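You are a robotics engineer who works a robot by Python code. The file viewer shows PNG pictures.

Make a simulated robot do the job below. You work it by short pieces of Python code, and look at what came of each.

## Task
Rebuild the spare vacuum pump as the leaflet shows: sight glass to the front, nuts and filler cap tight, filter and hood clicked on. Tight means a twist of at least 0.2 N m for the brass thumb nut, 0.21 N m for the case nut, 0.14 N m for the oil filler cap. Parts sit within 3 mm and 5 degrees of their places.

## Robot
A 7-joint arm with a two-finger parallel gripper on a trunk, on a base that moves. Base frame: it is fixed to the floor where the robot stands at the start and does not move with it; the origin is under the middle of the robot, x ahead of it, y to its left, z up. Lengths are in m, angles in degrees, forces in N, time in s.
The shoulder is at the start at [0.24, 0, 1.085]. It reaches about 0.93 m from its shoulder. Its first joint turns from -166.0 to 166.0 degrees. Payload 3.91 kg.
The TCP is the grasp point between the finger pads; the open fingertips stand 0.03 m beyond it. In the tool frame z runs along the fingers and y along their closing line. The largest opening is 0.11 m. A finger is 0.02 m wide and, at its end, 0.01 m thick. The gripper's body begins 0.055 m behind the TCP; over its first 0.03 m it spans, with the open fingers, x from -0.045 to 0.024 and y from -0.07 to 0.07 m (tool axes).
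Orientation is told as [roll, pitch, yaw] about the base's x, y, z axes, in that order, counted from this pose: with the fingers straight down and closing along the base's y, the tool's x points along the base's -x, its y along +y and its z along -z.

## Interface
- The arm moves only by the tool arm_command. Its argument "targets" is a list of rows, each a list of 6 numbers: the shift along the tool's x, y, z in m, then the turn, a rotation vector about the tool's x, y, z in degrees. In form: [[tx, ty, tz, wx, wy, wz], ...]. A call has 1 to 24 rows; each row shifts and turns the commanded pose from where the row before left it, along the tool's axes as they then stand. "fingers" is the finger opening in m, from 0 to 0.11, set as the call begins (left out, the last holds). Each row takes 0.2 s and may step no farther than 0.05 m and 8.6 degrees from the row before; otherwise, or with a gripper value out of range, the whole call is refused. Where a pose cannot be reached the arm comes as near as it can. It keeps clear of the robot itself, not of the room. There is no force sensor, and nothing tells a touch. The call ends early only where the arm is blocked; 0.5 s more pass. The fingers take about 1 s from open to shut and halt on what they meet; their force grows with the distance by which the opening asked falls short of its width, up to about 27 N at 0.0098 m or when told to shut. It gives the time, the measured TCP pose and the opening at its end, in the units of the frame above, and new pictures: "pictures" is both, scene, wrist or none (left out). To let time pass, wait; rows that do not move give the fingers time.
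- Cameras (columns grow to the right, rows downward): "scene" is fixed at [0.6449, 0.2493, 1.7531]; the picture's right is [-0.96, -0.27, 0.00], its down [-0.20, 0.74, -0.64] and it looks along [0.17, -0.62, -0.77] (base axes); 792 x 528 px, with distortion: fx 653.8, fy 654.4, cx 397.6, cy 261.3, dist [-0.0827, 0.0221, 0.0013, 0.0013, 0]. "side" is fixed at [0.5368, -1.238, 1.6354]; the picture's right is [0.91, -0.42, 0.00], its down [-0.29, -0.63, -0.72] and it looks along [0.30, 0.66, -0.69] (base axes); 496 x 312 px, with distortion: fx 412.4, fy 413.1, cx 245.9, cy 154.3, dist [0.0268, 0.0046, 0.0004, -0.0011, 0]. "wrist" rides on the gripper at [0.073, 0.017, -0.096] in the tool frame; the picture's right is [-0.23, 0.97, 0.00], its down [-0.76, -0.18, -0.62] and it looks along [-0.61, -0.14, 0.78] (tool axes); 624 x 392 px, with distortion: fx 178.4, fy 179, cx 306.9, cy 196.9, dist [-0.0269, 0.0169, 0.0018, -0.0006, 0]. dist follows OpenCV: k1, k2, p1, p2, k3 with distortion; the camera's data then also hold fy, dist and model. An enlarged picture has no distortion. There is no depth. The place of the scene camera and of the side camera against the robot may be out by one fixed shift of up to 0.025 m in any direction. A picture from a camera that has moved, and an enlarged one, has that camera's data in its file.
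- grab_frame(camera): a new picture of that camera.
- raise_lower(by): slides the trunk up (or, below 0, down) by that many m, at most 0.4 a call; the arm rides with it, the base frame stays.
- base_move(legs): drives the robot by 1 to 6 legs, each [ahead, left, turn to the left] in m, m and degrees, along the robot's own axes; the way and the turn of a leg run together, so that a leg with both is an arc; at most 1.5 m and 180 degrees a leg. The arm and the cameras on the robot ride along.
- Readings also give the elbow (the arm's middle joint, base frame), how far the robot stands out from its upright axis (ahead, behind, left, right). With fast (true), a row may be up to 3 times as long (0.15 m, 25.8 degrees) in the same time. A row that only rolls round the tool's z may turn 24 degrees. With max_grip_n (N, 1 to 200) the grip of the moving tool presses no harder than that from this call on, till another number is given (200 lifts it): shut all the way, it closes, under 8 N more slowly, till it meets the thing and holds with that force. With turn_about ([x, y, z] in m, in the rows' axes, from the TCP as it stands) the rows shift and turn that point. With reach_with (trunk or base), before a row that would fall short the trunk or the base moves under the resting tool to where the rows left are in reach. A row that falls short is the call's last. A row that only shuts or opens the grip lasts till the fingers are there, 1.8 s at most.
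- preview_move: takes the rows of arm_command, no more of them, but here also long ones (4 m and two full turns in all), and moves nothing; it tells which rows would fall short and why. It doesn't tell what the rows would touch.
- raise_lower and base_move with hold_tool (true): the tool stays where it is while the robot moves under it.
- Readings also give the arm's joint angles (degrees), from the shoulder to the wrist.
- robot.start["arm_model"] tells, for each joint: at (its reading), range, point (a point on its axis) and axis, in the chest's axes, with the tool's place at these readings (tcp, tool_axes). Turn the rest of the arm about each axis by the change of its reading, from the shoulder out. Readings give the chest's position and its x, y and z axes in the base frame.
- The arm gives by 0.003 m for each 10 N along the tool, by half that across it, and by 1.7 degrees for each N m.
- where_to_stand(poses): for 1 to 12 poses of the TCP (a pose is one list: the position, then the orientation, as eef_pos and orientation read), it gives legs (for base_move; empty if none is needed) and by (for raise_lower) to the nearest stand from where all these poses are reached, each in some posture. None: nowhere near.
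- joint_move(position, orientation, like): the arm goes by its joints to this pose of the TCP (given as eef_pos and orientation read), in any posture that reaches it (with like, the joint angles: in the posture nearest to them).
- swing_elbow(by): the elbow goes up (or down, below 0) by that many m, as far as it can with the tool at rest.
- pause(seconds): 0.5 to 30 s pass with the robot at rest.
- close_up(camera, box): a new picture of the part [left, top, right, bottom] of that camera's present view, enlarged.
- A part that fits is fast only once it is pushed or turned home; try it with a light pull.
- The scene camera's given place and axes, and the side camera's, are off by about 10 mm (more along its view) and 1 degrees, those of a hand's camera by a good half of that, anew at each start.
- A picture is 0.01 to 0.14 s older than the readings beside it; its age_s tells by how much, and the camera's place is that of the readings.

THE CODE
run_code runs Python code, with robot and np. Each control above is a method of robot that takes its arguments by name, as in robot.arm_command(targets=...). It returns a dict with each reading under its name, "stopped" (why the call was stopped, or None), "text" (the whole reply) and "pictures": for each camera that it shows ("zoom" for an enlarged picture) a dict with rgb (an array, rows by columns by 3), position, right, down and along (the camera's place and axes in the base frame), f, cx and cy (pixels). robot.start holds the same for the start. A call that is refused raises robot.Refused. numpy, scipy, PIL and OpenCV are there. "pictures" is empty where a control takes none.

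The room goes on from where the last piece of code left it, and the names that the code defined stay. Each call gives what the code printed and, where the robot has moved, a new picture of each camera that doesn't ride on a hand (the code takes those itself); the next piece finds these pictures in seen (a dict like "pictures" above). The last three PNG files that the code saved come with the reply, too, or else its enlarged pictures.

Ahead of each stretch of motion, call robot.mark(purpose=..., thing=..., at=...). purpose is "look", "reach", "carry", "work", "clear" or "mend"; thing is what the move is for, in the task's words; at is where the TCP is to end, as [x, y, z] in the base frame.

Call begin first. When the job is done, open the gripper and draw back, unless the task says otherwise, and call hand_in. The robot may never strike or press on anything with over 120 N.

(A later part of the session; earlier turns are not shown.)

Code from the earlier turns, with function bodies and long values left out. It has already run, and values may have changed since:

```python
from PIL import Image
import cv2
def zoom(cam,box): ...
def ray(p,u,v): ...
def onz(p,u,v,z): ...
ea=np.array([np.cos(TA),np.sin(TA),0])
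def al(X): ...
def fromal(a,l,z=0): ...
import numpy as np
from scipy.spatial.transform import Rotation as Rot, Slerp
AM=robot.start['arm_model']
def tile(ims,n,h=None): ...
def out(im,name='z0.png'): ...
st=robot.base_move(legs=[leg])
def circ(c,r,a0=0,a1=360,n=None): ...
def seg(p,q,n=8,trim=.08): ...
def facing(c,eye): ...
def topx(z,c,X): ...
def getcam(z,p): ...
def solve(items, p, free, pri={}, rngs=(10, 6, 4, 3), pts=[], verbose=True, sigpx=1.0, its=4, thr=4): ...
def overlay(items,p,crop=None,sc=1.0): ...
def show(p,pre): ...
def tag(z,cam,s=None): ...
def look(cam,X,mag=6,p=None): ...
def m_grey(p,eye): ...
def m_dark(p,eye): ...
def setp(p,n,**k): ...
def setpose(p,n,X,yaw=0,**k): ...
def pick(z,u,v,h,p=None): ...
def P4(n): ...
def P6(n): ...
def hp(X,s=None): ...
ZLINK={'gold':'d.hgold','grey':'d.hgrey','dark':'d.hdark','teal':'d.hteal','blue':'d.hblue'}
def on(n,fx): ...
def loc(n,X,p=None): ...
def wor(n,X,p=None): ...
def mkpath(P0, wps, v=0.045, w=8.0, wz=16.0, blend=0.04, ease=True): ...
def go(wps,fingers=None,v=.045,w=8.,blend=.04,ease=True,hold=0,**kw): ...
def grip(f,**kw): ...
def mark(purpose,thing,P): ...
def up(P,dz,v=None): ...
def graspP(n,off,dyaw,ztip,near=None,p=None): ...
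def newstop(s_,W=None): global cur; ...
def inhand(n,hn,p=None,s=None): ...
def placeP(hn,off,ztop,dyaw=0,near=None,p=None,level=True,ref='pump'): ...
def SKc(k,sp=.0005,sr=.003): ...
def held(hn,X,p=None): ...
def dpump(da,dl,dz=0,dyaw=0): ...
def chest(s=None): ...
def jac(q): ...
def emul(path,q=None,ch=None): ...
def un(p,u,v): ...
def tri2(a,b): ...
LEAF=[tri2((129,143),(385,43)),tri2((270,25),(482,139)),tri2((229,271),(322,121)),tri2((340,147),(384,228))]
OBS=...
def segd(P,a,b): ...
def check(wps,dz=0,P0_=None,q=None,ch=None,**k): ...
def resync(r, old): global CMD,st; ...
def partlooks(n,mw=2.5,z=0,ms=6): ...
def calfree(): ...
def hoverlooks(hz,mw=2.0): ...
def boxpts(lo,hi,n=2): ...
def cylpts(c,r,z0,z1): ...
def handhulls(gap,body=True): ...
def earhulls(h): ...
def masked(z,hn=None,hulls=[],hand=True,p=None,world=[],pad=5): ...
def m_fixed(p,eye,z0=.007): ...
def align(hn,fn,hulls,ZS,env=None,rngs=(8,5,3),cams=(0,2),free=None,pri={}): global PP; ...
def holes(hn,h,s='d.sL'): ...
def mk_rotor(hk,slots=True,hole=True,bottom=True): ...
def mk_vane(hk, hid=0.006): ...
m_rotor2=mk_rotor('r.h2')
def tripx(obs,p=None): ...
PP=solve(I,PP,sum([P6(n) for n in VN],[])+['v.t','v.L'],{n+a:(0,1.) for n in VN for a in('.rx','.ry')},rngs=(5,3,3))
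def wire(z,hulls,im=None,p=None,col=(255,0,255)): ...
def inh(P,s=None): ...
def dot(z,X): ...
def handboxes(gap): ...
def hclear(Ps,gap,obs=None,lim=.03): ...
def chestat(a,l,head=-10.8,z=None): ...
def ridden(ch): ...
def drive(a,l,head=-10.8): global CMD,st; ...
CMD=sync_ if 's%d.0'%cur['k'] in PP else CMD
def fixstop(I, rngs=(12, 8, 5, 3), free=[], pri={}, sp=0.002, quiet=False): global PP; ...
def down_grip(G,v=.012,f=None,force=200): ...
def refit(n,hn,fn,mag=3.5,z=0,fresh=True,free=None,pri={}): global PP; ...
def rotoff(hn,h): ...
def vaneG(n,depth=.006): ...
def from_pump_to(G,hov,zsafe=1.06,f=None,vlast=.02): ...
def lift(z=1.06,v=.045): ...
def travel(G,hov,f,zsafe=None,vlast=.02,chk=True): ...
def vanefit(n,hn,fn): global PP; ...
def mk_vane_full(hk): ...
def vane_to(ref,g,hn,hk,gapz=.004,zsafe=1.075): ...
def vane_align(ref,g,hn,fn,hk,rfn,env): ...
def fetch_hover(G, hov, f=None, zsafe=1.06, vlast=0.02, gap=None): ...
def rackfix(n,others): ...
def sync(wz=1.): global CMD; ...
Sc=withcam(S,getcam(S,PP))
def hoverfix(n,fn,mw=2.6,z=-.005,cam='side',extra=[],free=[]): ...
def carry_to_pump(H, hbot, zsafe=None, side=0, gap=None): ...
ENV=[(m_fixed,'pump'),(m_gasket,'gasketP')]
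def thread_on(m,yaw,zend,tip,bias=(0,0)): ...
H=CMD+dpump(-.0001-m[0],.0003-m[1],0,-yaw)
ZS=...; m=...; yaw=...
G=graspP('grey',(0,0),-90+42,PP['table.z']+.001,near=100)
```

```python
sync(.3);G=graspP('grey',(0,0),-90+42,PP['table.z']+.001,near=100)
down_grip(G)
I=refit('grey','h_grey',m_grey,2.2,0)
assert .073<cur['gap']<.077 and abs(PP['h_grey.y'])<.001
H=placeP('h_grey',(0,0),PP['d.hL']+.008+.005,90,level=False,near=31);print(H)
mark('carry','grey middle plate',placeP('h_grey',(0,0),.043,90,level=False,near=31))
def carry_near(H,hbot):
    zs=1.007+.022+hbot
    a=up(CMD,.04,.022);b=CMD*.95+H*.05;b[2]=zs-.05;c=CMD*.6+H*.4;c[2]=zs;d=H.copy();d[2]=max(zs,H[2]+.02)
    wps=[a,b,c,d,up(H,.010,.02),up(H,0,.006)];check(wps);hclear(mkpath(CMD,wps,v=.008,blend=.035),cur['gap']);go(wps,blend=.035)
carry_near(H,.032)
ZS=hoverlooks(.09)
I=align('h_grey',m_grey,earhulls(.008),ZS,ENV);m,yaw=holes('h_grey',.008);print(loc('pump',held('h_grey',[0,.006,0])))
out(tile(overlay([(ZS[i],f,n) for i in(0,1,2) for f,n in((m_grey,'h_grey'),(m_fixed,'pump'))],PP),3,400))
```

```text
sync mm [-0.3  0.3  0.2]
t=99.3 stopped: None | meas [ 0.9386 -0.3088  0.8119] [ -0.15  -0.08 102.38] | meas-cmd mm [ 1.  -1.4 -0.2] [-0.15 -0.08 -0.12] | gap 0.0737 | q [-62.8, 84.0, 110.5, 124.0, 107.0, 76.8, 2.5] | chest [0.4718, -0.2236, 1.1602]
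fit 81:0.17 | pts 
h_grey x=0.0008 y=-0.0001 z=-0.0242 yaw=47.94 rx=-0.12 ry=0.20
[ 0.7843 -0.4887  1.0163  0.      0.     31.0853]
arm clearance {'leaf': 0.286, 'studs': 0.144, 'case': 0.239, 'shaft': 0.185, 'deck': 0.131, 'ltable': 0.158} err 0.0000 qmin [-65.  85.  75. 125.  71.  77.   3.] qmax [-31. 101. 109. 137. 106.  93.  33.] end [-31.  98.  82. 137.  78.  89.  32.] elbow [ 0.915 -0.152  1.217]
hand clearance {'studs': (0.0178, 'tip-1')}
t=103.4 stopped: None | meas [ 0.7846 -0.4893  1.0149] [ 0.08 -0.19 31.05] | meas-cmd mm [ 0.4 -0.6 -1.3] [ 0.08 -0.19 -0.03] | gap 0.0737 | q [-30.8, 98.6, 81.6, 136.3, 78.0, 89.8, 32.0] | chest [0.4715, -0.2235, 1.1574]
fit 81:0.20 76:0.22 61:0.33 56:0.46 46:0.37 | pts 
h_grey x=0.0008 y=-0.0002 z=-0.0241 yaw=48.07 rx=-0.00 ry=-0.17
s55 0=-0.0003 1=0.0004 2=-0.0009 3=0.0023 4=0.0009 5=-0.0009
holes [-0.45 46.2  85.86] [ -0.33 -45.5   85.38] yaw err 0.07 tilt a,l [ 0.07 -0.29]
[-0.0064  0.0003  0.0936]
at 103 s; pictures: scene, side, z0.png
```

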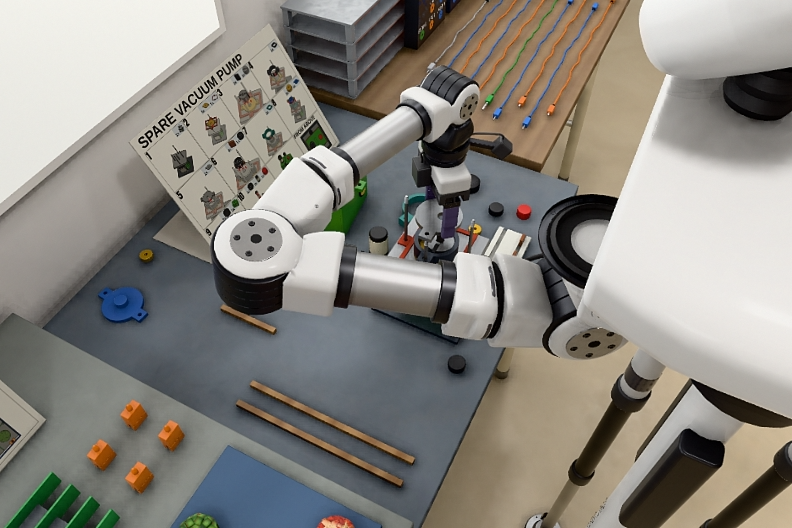

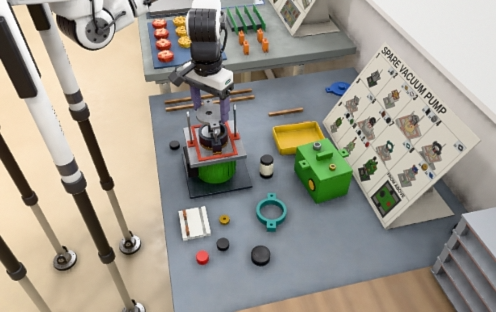

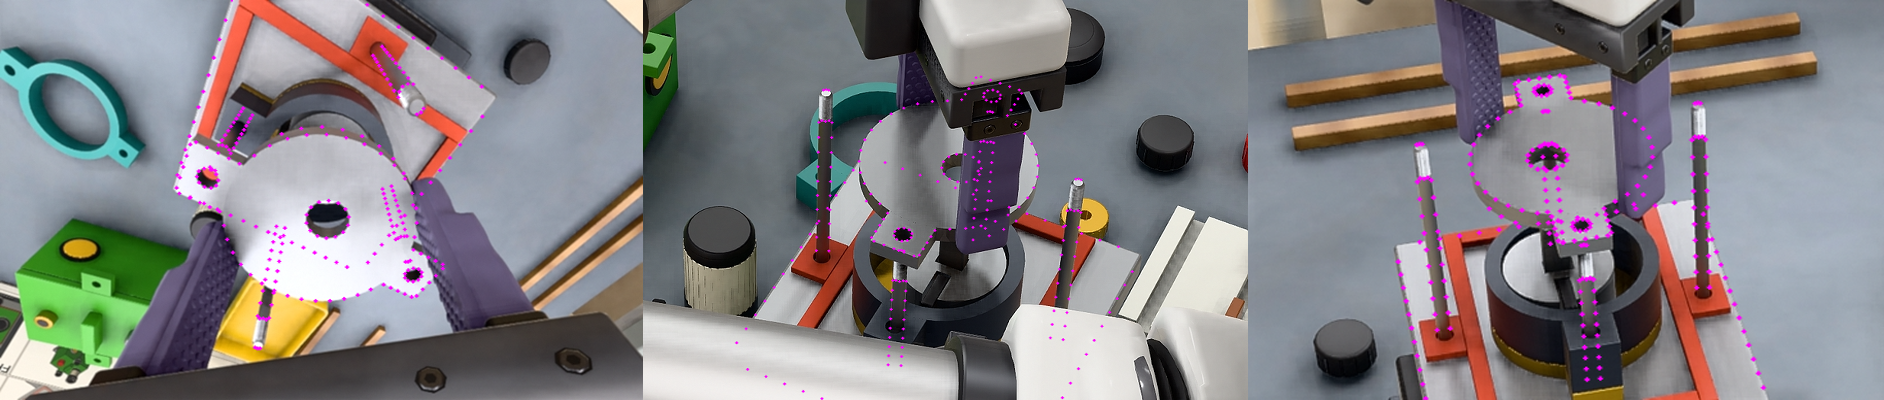

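```python
def engage(m,yaw,tip,depth=.008,bias=(-.0002,0)):
    sync();H=CMD+dpump(bias[0]-m[0],bias[1]-m[1],0,-yaw);d1=m[2]-tip-.0015
    go([up(H,-d1,.002),up(H,-d1-.0015-depth,.004)],blend=0,ease=False)
def unchanged(hn,ref,tol=.0007,ta=.8):
    d=[abs(PP[k]-ref[k]) for k in P6(hn)];ok=max(d[:3])<tol and max(d[3:])<ta;print('in-hand change',np.round(d,4),ok);return ok
def seat(m,zend):
    sync();H=CMD+dpump(-m[0]*.7,-m[1]*.7);go([up(H,-(m[2]-zend-.005),.012),up(H,-(m[2]-zend),.004)],blend=0)
ref=dict(PP);engage(m,yaw,PP['d.hL'])
ZS=hoverlooks(.08);I=align('h_grey',m_grey,earhulls(.008),ZS,ENV);m,yaw=holes('h_grey',.008)
if unchanged('h_grey',ref) and m[2]<.076:
    seat(m,.0349);ZS=hoverlooks(.05,2.2);I=align('h_grey',m_grey,earhulls(.008),ZS,ENV);m,yaw=holes('h_grey',.008)
out(tile(overlay([(ZS[i],m_grey,'h_grey') for i in(0,2)],PP),3,400))
```

```text
sync mm [-0.3  0.4 -0.9]
t=104.5 stopped: None | meas [ 0.785  -0.4906  1.0036] [ 0.14 -0.24 31.06] | meas-cmd mm [ 1.  -1.8  0.4] [ 0.14 -0.24  0.04] | gap 0.0737 | q [-30.6, 97.9, 83.5, 136.5, 79.9, 89.0, 32.0] | chest [0.4715, -0.2235, 1.1574]
fit 79:0.23 74:0.22 56:0.37 55:0.49 46:0.27 | pts 
h_grey x=0.0009 y=-0.0002 z=-0.0242 yaw=48.15 rx=-0.04 ry=-0.16
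s56 0=0.0006 1=-0.0002 2=0.0004 3=0.0027 4=0.0009 5=-0.0001
holes [ 0.35 45.89 74.09] [  0.55 -45.81  73.6 ] yaw err 0.12 tilt a,l [ 0.04 -0.3 ]
in-hand change [0.     0.0001 0.0001 0.078  0.0375 0.0109] True
sync mm [ 0.6 -0.2  0.4]
t=106.2 stopped: None | meas [ 0.7841 -0.4904  0.9644] [ 0.12 -0.23 31.06] | meas-cmd mm [-0.3 -1.5 -0.3] [ 0.12 -0.23  0.04] | gap 0.0737 | q [-30.2, 95.7, 89.8, 137.2, 86.0, 86.2, 31.3] | chest [0.4715, -0.2235, 1.1574]
fit 73:0.18 69:0.19 61:0.30 51:0.75 47:0.30 | pts 
h_grey x=0.0008 y=-0.0002 z=-0.0240 yaw=48.12 rx=0.01 ry=-0.18
s57 0=-0.0003 1=-0.0001 2=0.0006 3=0.0021 4=0.0006 5=-0.0004
holes [-0.17 45.58 35.93] [ -0.05 -46.12  35.46] yaw err 0.08 tilt a,l [ 0.07 -0.29]
at 106 s; pictures: scene, side, z0.png
```

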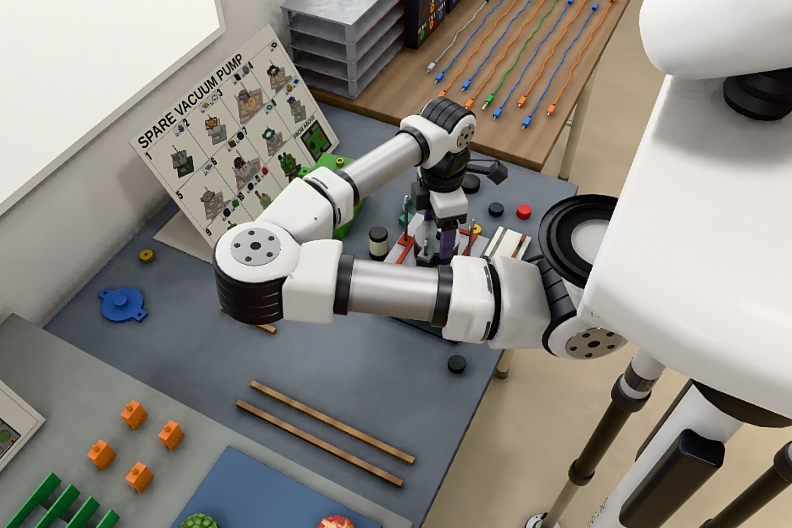

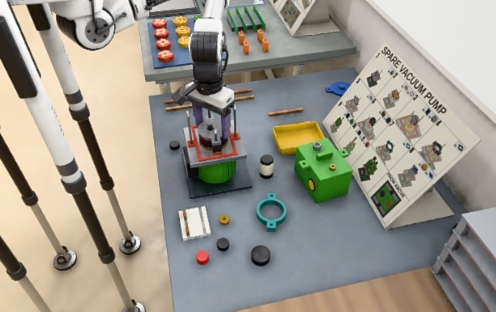

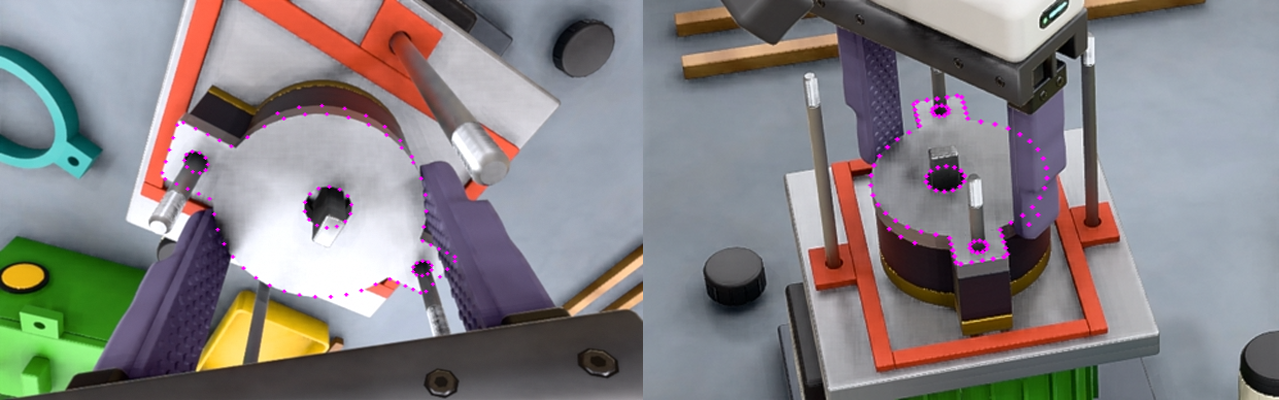

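```python
mark('clear','grey middle plate',np.r_[CMD[:2],1.10])
grip(.090);lift(1.10)
setpose(PP,'greyP',wor('pump',[0,0,.043]),PP['pump.yaw']+90,rx=0,ry=0)
ZS=hoverlooks(.05,4);I=[(masked(z),m_grey,'greyP') for z in (ZS[0],ZS[2])]
fixstop(I+[(masked(ZS[0]),f,n) for f,n in ENV],free=P4('greyP'),rngs=(6,4,3));print(np.round(loc('pump',wor('greyP',[0,0,0]))*1e3,2));sync(.3)
ZQ=[tag(zoom('side',[414,180,496,232]),'side'),tag(zoom('side',[414,225,496,277]),'side'),tag(zoom('scene',[255,0,453,132]),'scene'),tag(zoom('side',[340,170,496,312]),'side')]
out(tile(ZQ,2,524))
```

```text
t=106.7 stopped: None | meas [ 0.784  -0.4904  0.9643] [ 0.12 -0.18 31.06] | meas-cmd mm [-0.4 -1.5 -0.4] [ 0.12 -0.18  0.04] | gap 0.0896 | q [-30.2, 95.7, 89.8, 137.2, 86.0, 86.2, 31.3] | chest [0.4714, -0.2234, 1.1575]
fit 90:0.17 95:0.13 123:0.32 102:0.94 | pts 
[-0.13 -0.29 42.97]
sync mm [-1.  -1.   0.3]
at 108 s; pictures: scene, side, z0.png
```

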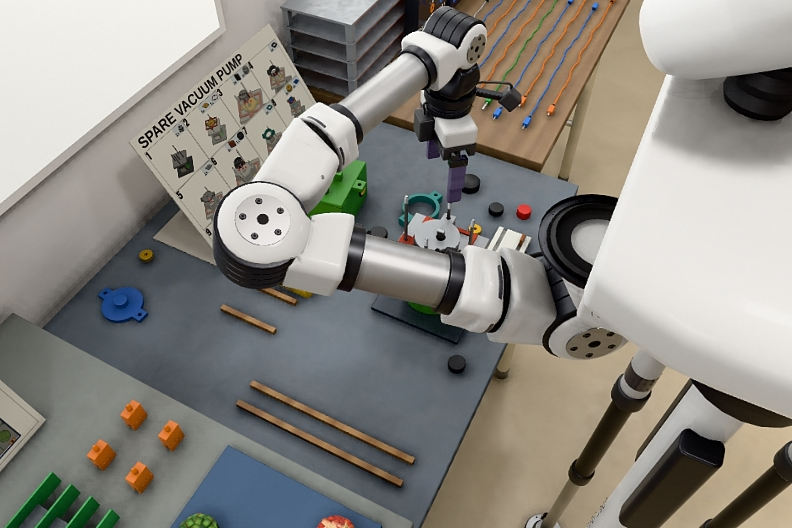

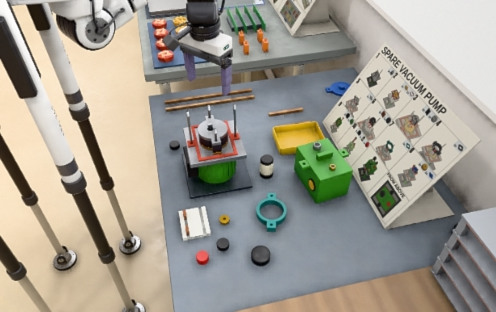

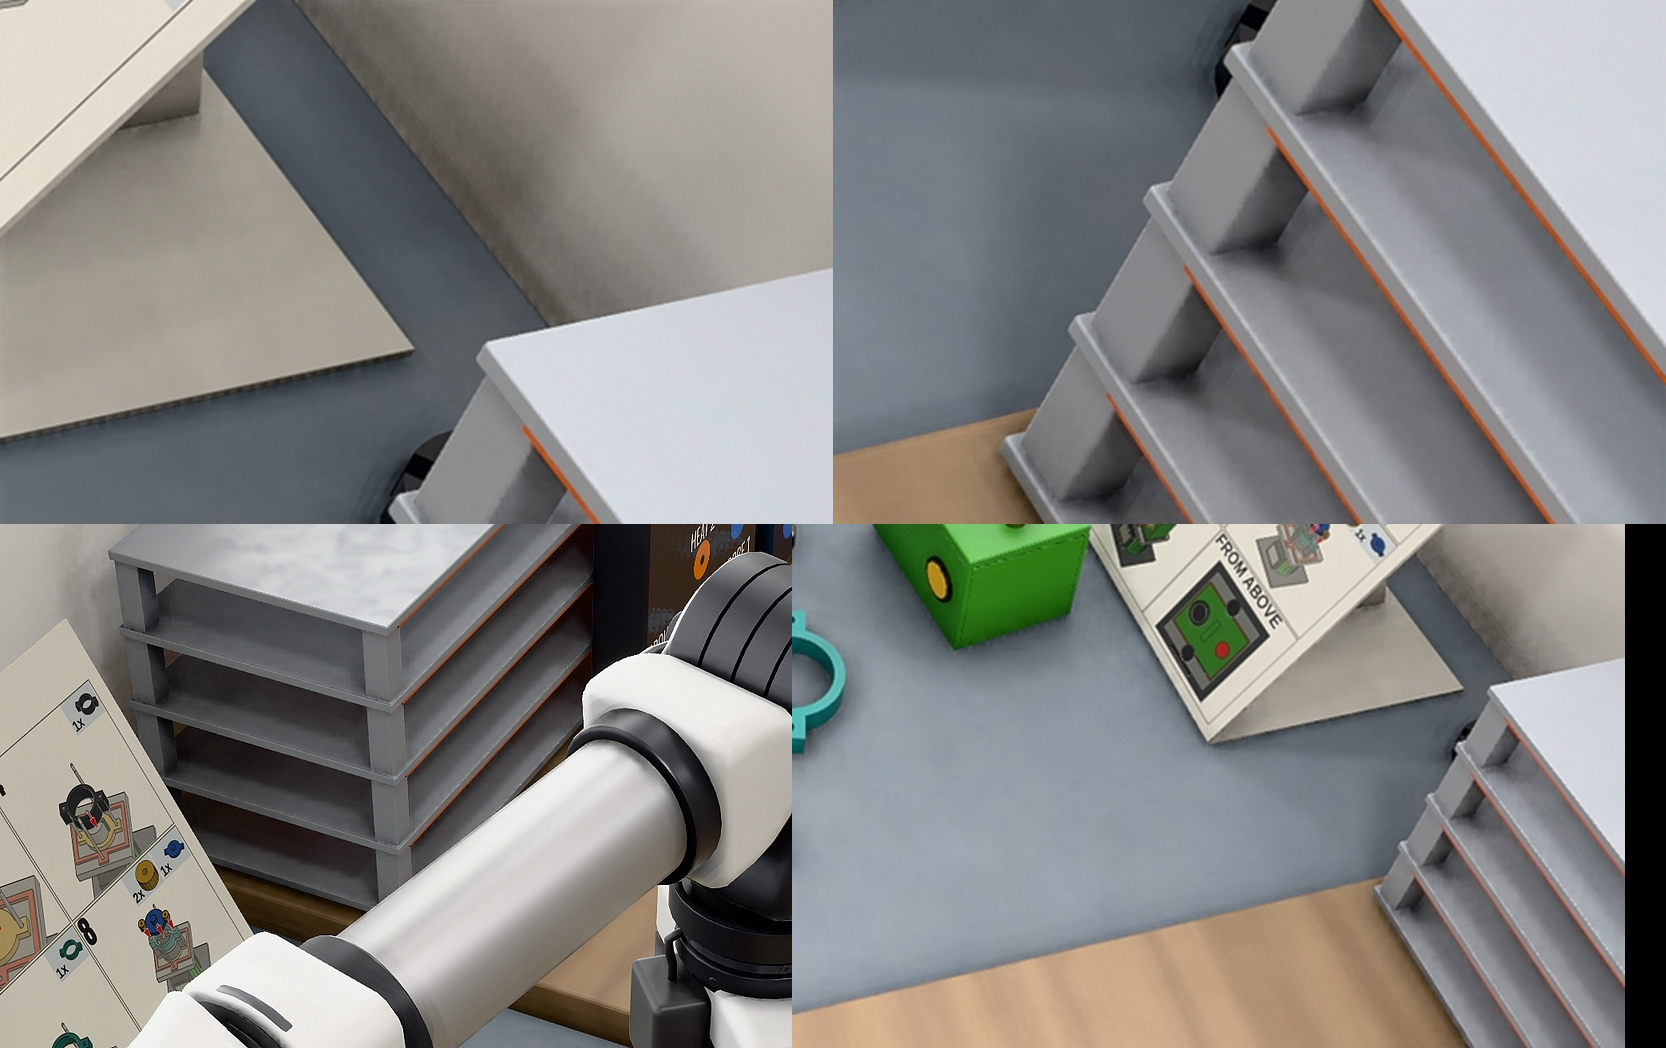

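```python
k=312/524
T1=tripx([(ZQ[0],488*k,341*k),(ZQ[2],388,629-524)]);print('tray top front corner',al(T1))
print('tray top back corner',al(pick(ZQ[2],110,550-524,T1[2])))
T2=tripx([(ZQ[1],(1232-833)*k,45*k),(ZQ[2],393,701-524)]);print('shelf',al(T2))
print('leaf base corner',al(pick(ZQ[0],414*k,349*k,PP['table.z']+.002)),'wall',al(pick(ZQ[0],548*k,326*k,PP['table.z'])),al(pick(ZQ[0],300*k,8*k,PP['table.z'])))
zA=look('scene',LEAF[1],6);zB=look('side',LEAF[1],6)
LEAF[1]=tripx([(ZQ[2],67,619-524),(tag(zoom('side',[300,130,496,312]),'side'),1211/2.6,46/2.6)]);print('leaf TR',al(LEAF[1]))
print('leaf BR',al(pick(ZQ[3],(1211-792)*k,(742-524)*k,PP['table.z']+.002)))
print('wood corner',al(tri2((541,165),(0,0))*0+onz(Sc,541,165,.86)))
zr=tag(zoom('side',[440,208,496,243]),'side')
setpose(PP,'rotor2',pick(ZQ[0],470*k,480*k,PP['table.z']+.0175),0);ZLINK['rotor2']='r.h2';PP['r.h2']=.0175
print('rotor2 guess',al(wor('rotor2',[0,0,0])))
out(tile(overlay([(zr,m_rotor2,'rotor2')],PP,sc=2.5),1))
```

```text
tray top front corner [ 1.2605 -0.7579  1.0017]
tray top back corner [ 1.4435 -0.7591  1.0017]
shelf [ 1.2594 -0.7588  0.9563]
leaf base corner [ 1.4193 -0.6247  0.7831] wall [ 1.458  -0.6251  0.7811] [ 1.4587 -0.5135  0.7811]
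leaf TR [ 1.3765 -0.6255  1.045 ]
leaf BR [ 1.2309 -0.6238  0.7831]
wood corner [ 0.7803 -0.6733  0.86  ]
rotor2 guess [ 1.3971 -0.6719  0.7986]
at 108 s; pictures: z0.png
```

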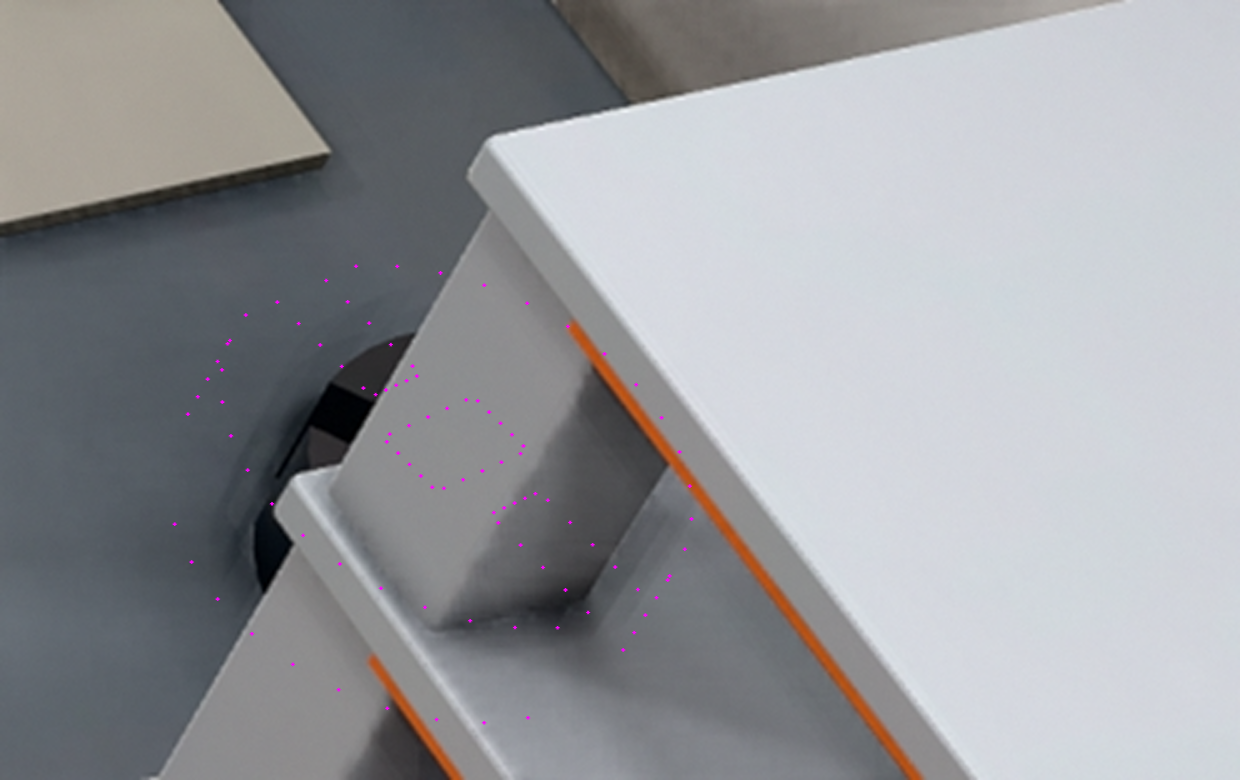

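```python
w=lambda p:p['r.w']
yy=np.sqrt(.024**2-.0036**2)
PTs=[(zr,on('rotor2',lambda p:(.0036,yy,0)),332/2.5,383/2.5,1),(zr,on('rotor2',lambda p:(-.0036,yy,0)),310/2.5,427/2.5,1)]
p=solve([],PP,['rotor2.x','rotor2.y','rotor2.yaw'],{'rotor2.yaw':(15,20)},rngs=(3,),pts=PTs,its=10)
def m_r2vis(p,eye):
    r=.024;h=p['r.h2'];f=facing((0,0),eye)
    return [circ([0,0,0],r,50,78,8),circ([0,0,-h],r,f-110,f-75,5),seg([.0036,yy,0],[.0036,.018,0],4),seg([-.0036,yy,0],[-.0036,.019,0],4)]
p=solve([(zr,m_r2vis,'rotor2')],p,['rotor2.x','rotor2.y','rotor2.yaw'],rngs=(5,3),pts=PTs,thr=2);PP=p;print(al(wor('rotor2',[0,0,0])),PP['rotor2.yaw'])
def onplane_a(p,u,v,a):
    d=ray(p,u,v);return p['position']+d*(a-p['position']@ea)/(d@ea)
for uv in((0,215),(226,40),(222,0)): print('whiteboard',al(onplane_a(Sc,*uv,1.45)))
def armframes(q=None,ch=None):
    q=st['joint angles'] if q is None else q;ct,cR=ch or chest();T=np.eye(4);o=[]
    for i in range(7):
        ax=np.array(AM['axis'][i],float);ax/=np.linalg.norm(ax);p=np.array(AM['point'][i],float)
        o.append((cR@(T[:3,:3]@p+T[:3,3])+ct,cR@T[:3,:3]@ax))
        R=Rot.from_rotvec(ax*np.radians(q[i]-AM['at'][i])).as_matrix();Ti=np.eye(4);Ti[:3,:3]=R;Ti[:3,3]=p-R@p;T=T@Ti
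    return o
def drawcyl(z,im,c,ax,r,h0,h1,col=(255,0,255)):
    u=np.cross(ax,[.3,.5,.8]);u/=np.linalg.norm(u);v=np.cross(ax,u);t=np.linspace(0,2*np.pi,40)[:,None]
    for h in(h0,h1): cv2.polylines(im,[topx(z,getcam(z,PP),c+ax*h+r*(np.cos(t)*u+np.sin(t)*v)).round().astype(np.int32)],True,col,1,cv2.LINE_AA)
F=armframes();zs_=[look('scene',F[5][0]-[0,0,.04],3.2),look('side',hp([0,0,.13]),3.5)];ims=[]
for z in zs_:
    im=z['rgb'].copy();drawcyl(z,im,F[5][0],F[5][1],.04,-.045,.045);drawcyl(z,im,F[5][0],F[4][1],.04,-.06,-.2,(0,255,0));drawcyl(z,im,F[5][0],F[6][1],.04,.06,.10,(255,255,0));ims.append(im)
out(tile(ims+overlay([(zr,m_rotor2,'rotor2')],PP,sc=2.5,crop=40),3,560))
```

```text
fit  | pts [[-0.0, 0.2], [0.0, -0.2]]
fit 20:0.23 | pts [[-0.8, -0.5], [0.7, -0.3]]
[ 1.4018 -0.6818  0.7986] 30.656769223077497
whiteboard [1.45   0.0122 1.039 ]
whiteboard [ 1.45   -0.5688  1.0184]
whiteboard [ 1.45   -0.5808  1.1015]
at 108 s; pictures: none, as the robot has not moved
```

```python
def out(im,name='z0.png'):
    if max(im.shape[:2])>1980: s_=1980/max(im.shape[:2]);im=cv2.resize(im,None,fx=s_,fy=s_,interpolation=cv2.INTER_AREA)
    Image.fromarray(im).save(name)
out(tile(ims+overlay([(zr,m_rotor2,'rotor2')],PP,sc=2.5,crop=40),3,520),'z1.png')
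```

```text
at 108 s; pictures: z1.png
```

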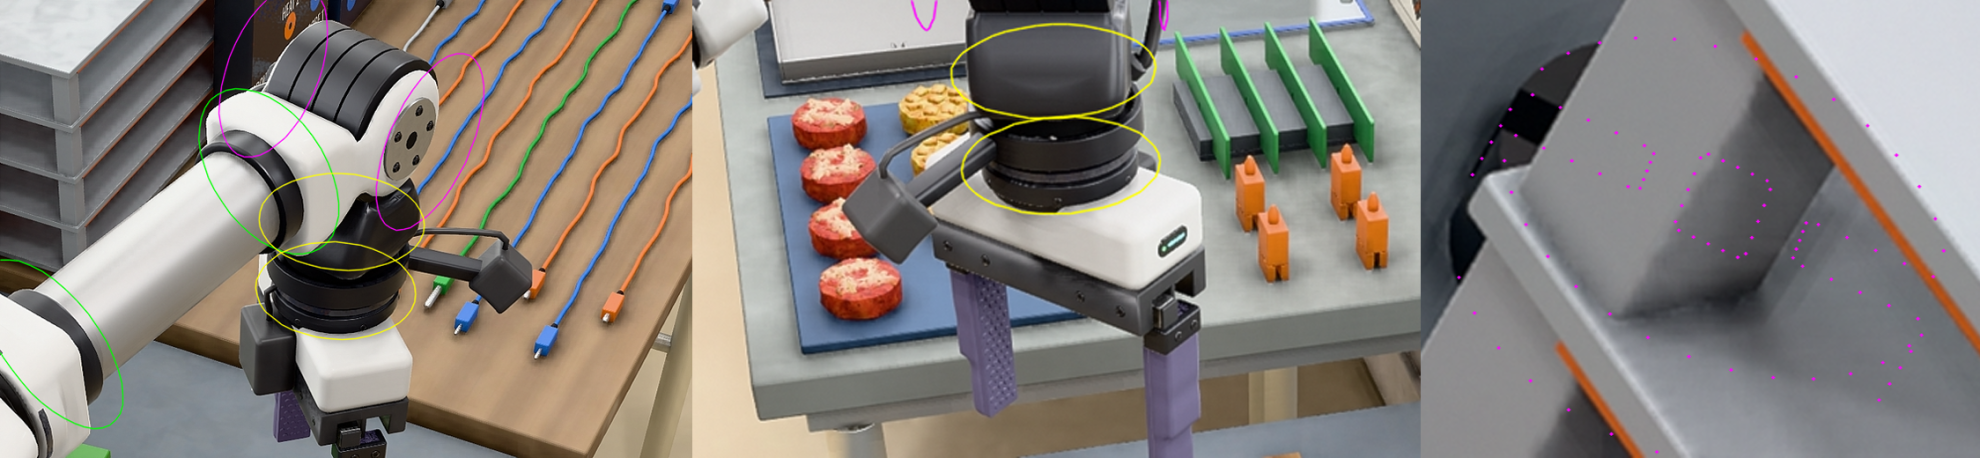

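```python
ex=fromal(0,-.419)
OBS['leaf']=np.array([fromal(1.229+.1485*v,-.206-.4195*u,.783+.262*v) for u in np.linspace(0,1,85) for v in np.linspace(0,1,100)])
OBS['trays']=np.array([fromal(a,-.758,z) for a in np.arange(1.259,1.446,.005) for z in np.arange(.80,1.004,.005)]+[fromal(a,l,1.002) for a in np.arange(1.259,1.446,.01) for l in np.arange(-.95,-.758,.01)]+[fromal(1.259,l,z) for z in np.arange(.82,1.0,.01) for l in np.arange(-.95,-.758,.01)])
OBS['wall']=np.array([fromal(1.458,l,z) for l in np.arange(-.9,.2,.008) for z in np.arange(.78,1.35,.008)])
OBS['board']=np.array([fromal(1.40,l,z) for l in np.arange(-.59,.2,.008) for z in np.arange(1.0,1.05,.008)]+[fromal(1.435,l,z) for l in np.arange(-.59,.2,.01) for z in np.arange(1.05,1.4,.01)])
OBS['rtable']=np.array([fromal(a,l,.825) for a in np.arange(.74,1.46,.008) for l in np.arange(-.9,-.742,.008)])
_hb=handboxes
def handboxes(gap):
    B=_hb(gap);B['wrist']=([-.034,-.034,.10],[.034,.034,.17]);return B
def cyld(P,c,ax,r,h0,h1):
    d=P-c;h=d@ax;rr=np.linalg.norm(d-h[:,None]*ax,axis=1);return np.hypot(np.maximum(rr-r,0),np.maximum(np.maximum(h0-h,h-h1),0)).min()
def aclear(o,ch,obs=None,lim=.08):
    res={}
    for q,_,_ in o:
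        F=armframes(q,ch);w=F[5][0]
        C={'j6':(w,F[5][1],.034,-.036,.036),'cable':(w,F[5][1],.012,-.05,.05),'link':(w,F[6][1],.047,.0,.09),'yoke':(w,F[4][1],.047,-.06,-.02),'fore':(w,F[4][1],.033,-.2,-.05),'fore2':(w,F[4][1],.055,-.36,-.19),'elbow':(F[3][0],F[3][1],.052,-.055,.055),'upper':(F[1][0],F[2][1],.06,0,.36)}
        for n in obs or OBS:
            for b,c in C.items():
                d=cyld(OBS[n],*c)
                if d<res.get(n,(lim,))[0]: res[n]=(round(float(d),3),b)
    print('arm',res)
def check(wps,dz=0,P0_=None,q=None,ch=None,**k):
    ch=ch or chest();o=emul(mkpath(CMD if P0_ is None else P0_,wps,**k),q,ch);aclear(o,ch)
    Q=np.array([x[0] for x in o]);print('  err %.4f'%max(x[2] for x in o),'qmin',np.round(Q.min(0)),'qmax',np.round(Q.max(0)),'end',np.round(Q[-1]));return o
def tilted(tip,yaw,pitch,roll=0):
    R=Rot.from_euler('xyz',[roll,pitch,yaw],degrees=True).as_matrix();return np.r_[np.array(tip)+R@[0,0,.03],roll,pitch,yaw]
chC=chestat(.465,-.72);PC=ridden(chC);print(al(PC[:3]),PC[5])
c=wor('rotor2',[0,0,0]);c[2]=PP['table.z']+.006
for pitch in(-6,-10,-14):
  for yaw in(-10.8,-4):
    G=tilted(c,yaw,pitch,1);sh=np.r_[fromal(0,-.009),0,0,0]
    wps=[up(G,.30)+sh+np.r_[fromal(-.03,0),0,0,0],up(G,.08)+sh,up(G,.03)+sh*.3,G];print('---',pitch,yaw)
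    o=check(wps,P0_=PC,ch=chC);hclear(mkpath(PC,wps,v=.008),.066)
    Q=tilted(wor('pump',[-.006,0,.049]),PP['pump.yaw']+yaw-PP['rotor2.yaw'],pitch);hclear([Q],.056,['studs'])
```

```text
[ 0.9614 -0.923   1.1003] 31.053831963727163
--- -6 -10.8
arm {'wall': (0.025, 'link'), 'board': (0.047, 'cable'), 'leaf': (0.004, 'yoke'), 'trays': (0.02, 'link')}
  err 0.0000 qmin [-42.  76.  69.  48.  67.  77.  39.] qmax [-27. 103.  88. 130. 105. 106. 158.] end [-27.  76.  88.  48. 105.  77. 158.]
hand clearance {'leaf': (0.0087, 'rail'), 'trays': (0.0072, 'rail'), 'wall': (0.0204, 'box'), 'rtable': (0.0151, 'fin-1')}
hand clearance {'studs': (0.0081, 'fin+1')}
--- -6 -4
arm {'wall': (0.024, 'link'), 'board': (0.05, 'cable'), 'leaf': (0.007, 'yoke'), 'trays': (0.018, 'link')}
  err 0.0000 qmin [-42.  77.  69.  48.  67.  77.  39.] qmax [-27. 103.  89. 130. 104. 105. 151.] end [-27.  77.  89.  48. 104.  77. 151.]
hand clearance {'leaf': (0.0097, 'rail'), 'trays': (0.0036, 'rail'), 'wall': (0.0185, 'box'), 'rtable': (0.014, 'fin-1')}
hand clearance {'studs': (0.0034, 'fin+1')}
--- -10 -10.8
arm {'wall': (0.035, 'link'), 'leaf': (0.008, 'yoke'), 'board': (0.053, 'cable'), 'trays': (0.02, 'link')}
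  err 0.0000 qmin [-43.  76.  69.  55.  67.  74.  39.] qmax [-31. 103.  89. 130. 107. 105. 154.] end [-31.  76.  89.  55. 107.  74. 154.]
hand clearance {'leaf': (0.0087, 'rail'), 'trays': (0.0072, 'rail'), 'wall': (0.0267, 'box'), 'rtable': (0.0151, 'fin-1')}
hand clearance {'studs': (0.0056, 'fin+1')}
--- -10 -4
arm {'wall': (0.035, 'link'), 'leaf': (0.012, 'yoke'), 'board': (0.057, 'cable'), 'trays': (0.016, 'link')}
  err 0.0000 qmin [-42.  76.  69.  55.  67.  74.  39.] qmax [-31. 103.  90. 130. 108. 105. 147.] end [-31.  76.  90.  55. 108.  74. 147.]
hand clearance {'leaf': (0.0097, 'rail'), 'trays': (0.0024, 'rail'), 'wall': (0.0246, 'box'), 'rtable': (0.0139, 'fin-1')}
hand clearance {'studs': (0.001, 'fin+1')}
--- -14 -10.8
arm {'wall': (0.046, 'link'), 'leaf': (0.011, 'cable'), 'trays': (0.02, 'link'), 'board': (0.059, 'cable')}
  err 0.0000 qmin [-43.  75.  69.  61.  67.  71.  39.] qmax [-33. 103.  90. 130. 111. 104. 151.] end [-34.  75.  90.  61. 111.  71. 151.]
hand clearance {'leaf': (0.0087, 'rail'), 'trays': (0.0071, 'rail'), 'rtable': (0.0151, 'fin-1')}
hand clearance {'studs': (0.003, 'fin+1')}
--- -14 -4
arm {'wall': (0.045, 'link'), 'leaf': (0.018, 'yoke'), 'trays': (0.015, 'link'), 'board': (0.064, 'link')}
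  err 0.0000 qmin [-43.  76.  70.  61.  67.  72.  39.] qmax [-33. 103.  91. 130. 111. 104. 143.] end [-34.  76.  91.  61. 111.  72. 143.]
hand clearance {'leaf': (0.0097, 'rail'), 'trays': (0.0013, 'rail'), 'rtable': (0.0139, 'fin-1')}
hand clearance {'studs': (-0.0016, 'fin+1')}
at 108 s; pictures: none, as the robot has not moved
```

```python
c=wor('rotor2',[0,0,0]);c[2]=PP['table.z']+.006
G=tilted(c,-11.5,-8,1.5);sh=np.r_[fromal(0,-.0085),0,0,0]
mark('reach','black rotor',G)
drive(.465,-.72)
Hh=up(G,.27)+sh
a=(CMD*.3+Hh*.7);a[2]=1.115
wps=[a,up(Hh,0,.03)];check(wps);hclear(mkpath(CMD,wps,v=.008),.09)
go(wps,fingers=.064)
zw=[look('wrist',wor('rotor2',[0,0,0]),6),look('wrist',wor('rotor2',[0,0,.1]),1.8),look('side',hp([0,0,-.02]),3)]
def dots(z,sets,im=None):
    im=z['rgb'].copy() if im is None else im;c=getcam(z,PP)
    for P in sets:
        P=np.atleast_2d(P);P=P[((P-c[0])@c[1])[:,2]>.01]
        for u in topx(z,c,P):
            if abs(u).max()<1e4: cv2.circle(im,tuple(u.round().astype(int)),1,(255,0,255),-1)
    return im
EDG=[np.array([fromal(1.229+.1485*v,-.6255,.783+.262*v) for v in np.linspace(0,1,40)]),np.array([fromal(a,-.758,1.002) for a in np.arange(1.259,1.446,.005)]),np.array([fromal(a,-.742,.825) for a in np.arange(1.1,1.446,.01)]),np.array([fromal(1.458,l,.781) for l in np.arange(-.75,-.5,.01)])]
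out(tile(overlay([(zw[0],m_rotor2,'rotor2')],PP)+[dots(zw[1],EDG),dots(zw[2],EDG)],3,420))
```

```text
time_s: 116.4
eef_pos: [0.7727, -0.9129, 1.1004]
orientation: [0.1, -0.3, 31.1]
finger_gap: 0.0896
joint angles: [-30.9, 104.3, 69.4, 131.5, 65.6, 95.6, 33.8]
elbow: [0.8969, -0.577, 1.2559]
trunk travel left (down, up): [-0.672, 0.011]
robot x, y, heading: [0.326, -0.6194, -10.8]
stands out: [0.624, 0.34, 0.34, 0.34]
chest position: [0.4612, -0.6453, 1.1569]
chest axes: [[0.982, -0.1888, 0.0], [0.1888, 0.982, 0.0], [0.0, 0.0, 1.0]]
stopped in leg 1: the robot was blocked (the scanner: something stands in the base's way); the commanded pose is now the measured one
t=116.4 stopped: stopped in leg 1: the robot was blocked (the scanner: something stands in the base's way); the commanded pose is now the measured one | meas [ 0.7734 -0.9126  1.1002] [ 0.14 -0.2  31.07] | meas-cmd mm [ 0.5 -0.7  0.5] [ 0.14 -0.2   0.09] | gap 0.0896 | q [-30.9, 104.3, 69.4, 131.5, 65.6, 95.6, 33.8] | chest [0.4612, -0.6453, 1.1569]
robot at [ 0.434  -0.5472  1.1569] [0.326, -0.6194, -10.8] [0.624, 0.34, 0.34, 0.34]
arm {'wall': (0.03, 'link'), 'board': (0.07, 'link')}
  err 0.0001 qmin [-32. 100.  70.  15.  67.  94.  39.] qmax [  4. 103.  85. 129.  96. 103. 161.] end [  4. 100.  85.  15.  96.  94. 161.]
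hand clearance {'leaf': (0.0184, 'tip+1'), 'wall': (0.0235, 'box')}
t=119.8 stopped: None | meas [ 1.2432 -0.9393  1.0885] [  1.75  -8.15 -11.34] | meas-cmd mm [-0.3  1.3  1.8] [ 0.25 -0.15  0.16] | gap 0.0637 | q [2.7, 100.7, 88.6, 18.3, 92.5, 93.5, 159.6] | chest [0.4613, -0.6451, 1.157]
at 120 s; pictures: scene, side, z0.png
```

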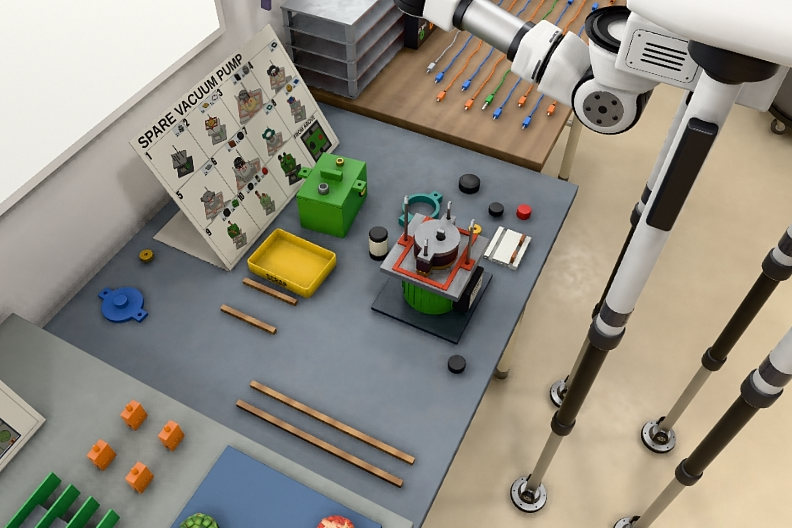

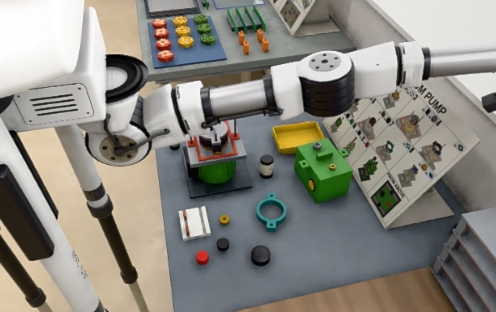

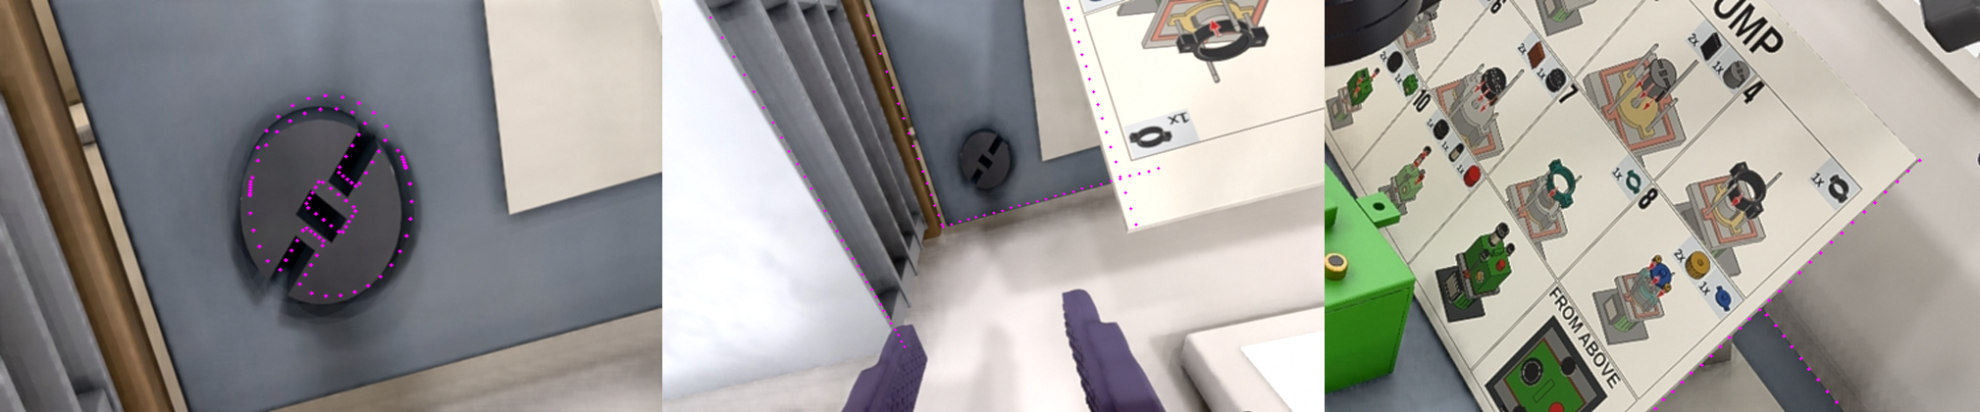

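```python
k=cur['k'];t,R=cur['tool'];ta,Ra=cur['avg'];e=np.r_[(ta-t)*.7,Rot.from_matrix(Ra@R.T).as_rotvec()]
PP.update({'s%d.%d'%(k,i):e[i] for i in range(6)})
p=solve([(zw[0],m_rotor2,'rotor2')],PP,['rotor2.x','rotor2.y','rotor2.yaw'],rngs=(14,9,5,3),thr=2);print(al(wor('rotor2',[0,0,0],p)),p['rotor2.yaw']);PP=p
setpose(PP,'bench',[0,0,0],-10.8);setp(PP,'e',leaf=-.6255,tray=-.758,wood=-.742,top=0)
def m_edges(p,eye): return [seg([1.229+.1485*.6,p['e.leaf'],.783+.262*.6],[1.3775,p['e.leaf'],1.045],20),seg([1.30,p['e.tray'],1.002],[1.42,p['e.tray'],1.002],20)]
z2=[look('wrist',fromal(1.36,-.6255,1.02),3),look('wrist',fromal(1.38,-.758,1.002),3)]
p=solve([(z,m_edges,'bench') for z in z2],PP,['e.leaf','e.tray'],rngs=(25,12,5));show(p,'e')
out(tile(overlay([(zw[0],m_rotor2,'rotor2')]+[(z,m_edges,'bench') for z in z2],p),3,400))
c=wor('rotor2',[0,0,0]);c[2]=PP['table.z']+.0062
for pitch in(-10,-12,-14):
  for yaw in(-11,-15):
    G=tilted(c,yaw,pitch,1.5);sh=np.r_[fromal(0,-.007),0,0,0]
    wps=[up(G,.24)+sh,up(G,.08)+sh,up(G,.03)+sh*.3,G];print('---',pitch,yaw)
    o=check(wps);hclear(mkpath(CMD,wps,v=.008),.062)
    Q=tilted(wor('pump',[-.006,0,.049]),PP['pump.yaw']+yaw-PP['rotor2.yaw'],pitch);hclear([Q],.056,['studs'])
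```

```text
fit 98:0.11 | pts 
[ 1.4042 -0.683   0.7986] 29.793737462705533
fit 18:0.26 17:0.09 | pts 
e leaf=-0.6269 tray=-0.7593 wood=-0.7420 top=0.0000
--- -10 -11
arm {'wall': (0.032, 'link'), 'board': (0.054, 'cable'), 'leaf': (0.01, 'yoke'), 'trays': (0.019, 'link')}
  err 0.0000 qmin [ -6.  79.  88.  26.  93.  71. 149.] qmax [ -2.  99.  93.  37.  98.  91. 155.] end [ -2.  79.  93.  26.  98.  71. 154.]
hand clearance {'leaf': (0.0087, 'rail'), 'wall': (0.0238, 'box'), 'trays': (0.0069, 'rail'), 'rtable': (0.0161, 'fin-1')}
hand clearance {'studs': (0.0052, 'fin+1')}
--- -10 -15
arm {'wall': (0.032, 'link'), 'board': (0.052, 'cable'), 'leaf': (0.007, 'yoke'), 'trays': (0.021, 'link')}
  err 0.0000 qmin [ -7.  79.  88.  27.  92.  70. 153.] qmax [ -2.  99.  93.  38.  97.  91. 157.] end [ -3.  79.  93.  27.  97.  70. 157.]
hand clearance {'leaf': (0.0061, 'rail'), 'wall': (0.0234, 'box'), 'trays': (0.0069, 'rail'), 'rtable': (0.016, 'fin-1')}
hand clearance {'studs': (0.0078, 'fin+1')}
--- -12 -11
arm {'wall': (0.035, 'link'), 'board': (0.057, 'cable'), 'leaf': (0.011, 'yoke'), 'trays': (0.019, 'link')}
  err 0.0002 qmin [ -9.  80.  88.  33.  93.  69. 146.] qmax [ -4.  99.  95.  42.  99.  90. 152.] end [ -5.  80.  95.  34.  99.  69. 149.]
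hand clearance {'leaf': (0.0087, 'rail'), 'wall': (0.0242, 'box'), 'trays': (0.0069, 'rail'), 'rtable': (0.0161, 'fin-1')}
hand clearance {'studs': (0.0039, 'fin+1')}
--- -12 -15
arm {'wall': (0.035, 'link'), 'board': (0.055, 'cable'), 'leaf': (0.008, 'yoke'), 'trays': (0.022, 'link')}
  err 0.0002 qmin [ -9.  79.  88.  33.  93.  69. 150.] qmax [ -5.  99.  94.  43.  99.  90. 154.] end [ -6.  79.  94.  34.  99.  69. 153.]
hand clearance {'leaf': (0.006, 'rail'), 'wall': (0.024, 'box'), 'trays': (0.0072, 'rail'), 'rtable': (0.0161, 'fin-1')}
hand clearance {'studs': (0.0065, 'fin+1')}
--- -14 -11
arm {'wall': (0.038, 'link'), 'board': (0.06, 'link'), 'leaf': (0.013, 'yoke'), 'trays': (0.019, 'link')}
  err 0.0005 qmin [-11.  80.  88.  36.  93.  67. 143.] qmax [ -6.  99.  96.  46. 101.  89. 150.] end [ -8.  80.  96.  39. 101.  67. 146.]
hand clearance {'leaf': (0.0086, 'rail'), 'wall': (0.0246, 'box'), 'trays': (0.0069, 'rail'), 'rtable': (0.016, 'fin-1')}
hand clearance {'studs': (0.0026, 'fin+1')}
--- -14 -15
arm {'wall': (0.037, 'link'), 'board': (0.058, 'cable'), 'leaf': (0.01, 'yoke'), 'trays': (0.022, 'link')}
  err 0.0003 qmin [-11.  80.  88.  34.  93.  67. 147.] qmax [ -5.  99.  96.  47. 101.  89. 153.] end [ -9.  80.  96.  40. 101.  67. 150.]
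hand clearance {'leaf': (0.0057, 'rail'), 'wall': (0.0244, 'box'), 'trays': (0.0075, 'rail'), 'rtable': (0.0161, 'fin-1')}
hand clearance {'studs': (0.0052, 'fin+1')}
at 120 s; pictures: z0.png
```

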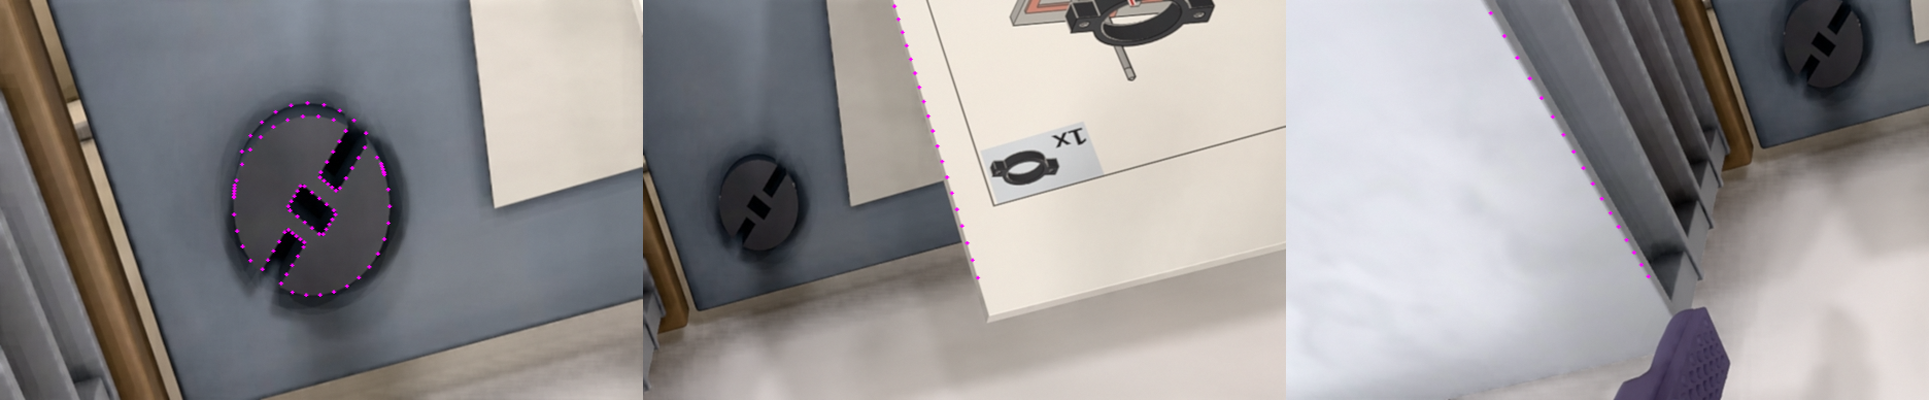

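```python
OBS['leaf']=OBS['leaf']+fromal(0,-.0013);OBS['trays']=OBS['trays']+fromal(0,-.0013)
sync(.3)
G=tilted(c,-12,-11,0);sh=np.r_[fromal(0,-.0078),1.0,0,0]
wps=[up(G,.245)+sh,up(G,.075)+sh,np.r_[up(G,.026)+sh*.35,.012]]
check(wps);hclear(mkpath(CMD,wps,v=.004),.064)
go(wps,v=.02,blend=.02)
zw=[look('wrist',wor('rotor2',[0,0,0]),3.5)]
k=cur['k'];t,R=cur['tool'];ta,Ra=cur['avg'];e=np.r_[(ta-t)*.5,Rot.from_matrix(Ra@R.T).as_rotvec()];PP.update({'s%d.%d'%(k,i):e[i] for i in range(6)})
PP=solve([(masked(zw[0]),m_rotor2,'rotor2')],PP,['rotor2.x','rotor2.y','rotor2.yaw','r.h2'],{'r.h2':(.0175,.0005)},rngs=(14,9,5,3),thr=2);print(al(wor('rotor2',[0,0,0])),PP['rotor2.yaw'])
out(tile(overlay([(zw[0],m_rotor2,'rotor2')],PP)+[cur['W']['rgb'],look('side',hp([0,0,.15]),2.5)],3,420))
```

```text
sync mm [-0.2  0.9  0.4]
arm {'wall': (0.035, 'link'), 'board': (0.053, 'cable'), 'leaf': (0.01, 'cable'), 'trays': (0.021, 'link')}
  err 0.0002 qmin [ -8.  81.  88.  33.  93.  72. 148.] qmax [ -5.  99.  93.  40.  98.  89. 153.] end [ -6.  81.  93.  35.  98.  72. 151.]
hand clearance {'leaf': (0.0062, 'rail'), 'wall': (0.024, 'box'), 'trays': (0.0089, 'rail'), 'rtable': (0.0156, 'fin-1')}
t=123.4 stopped: None | meas [ 1.2453 -0.9353  0.8443] [  0.79 -11.1  -12.22] | meas-cmd mm [0.  0.2 1.6] [ 0.44 -0.1  -0.22] | gap 0.0637 | q [-6.2, 81.8, 94.1, 34.9, 97.6, 71.5, 150.6] | chest [0.4613, -0.6453, 1.157]
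fit 92:0.39 | pts 
[ 1.4022 -0.6833  0.7979] 29.716762983391156
at 123 s; pictures: scene, side, z0.png
```

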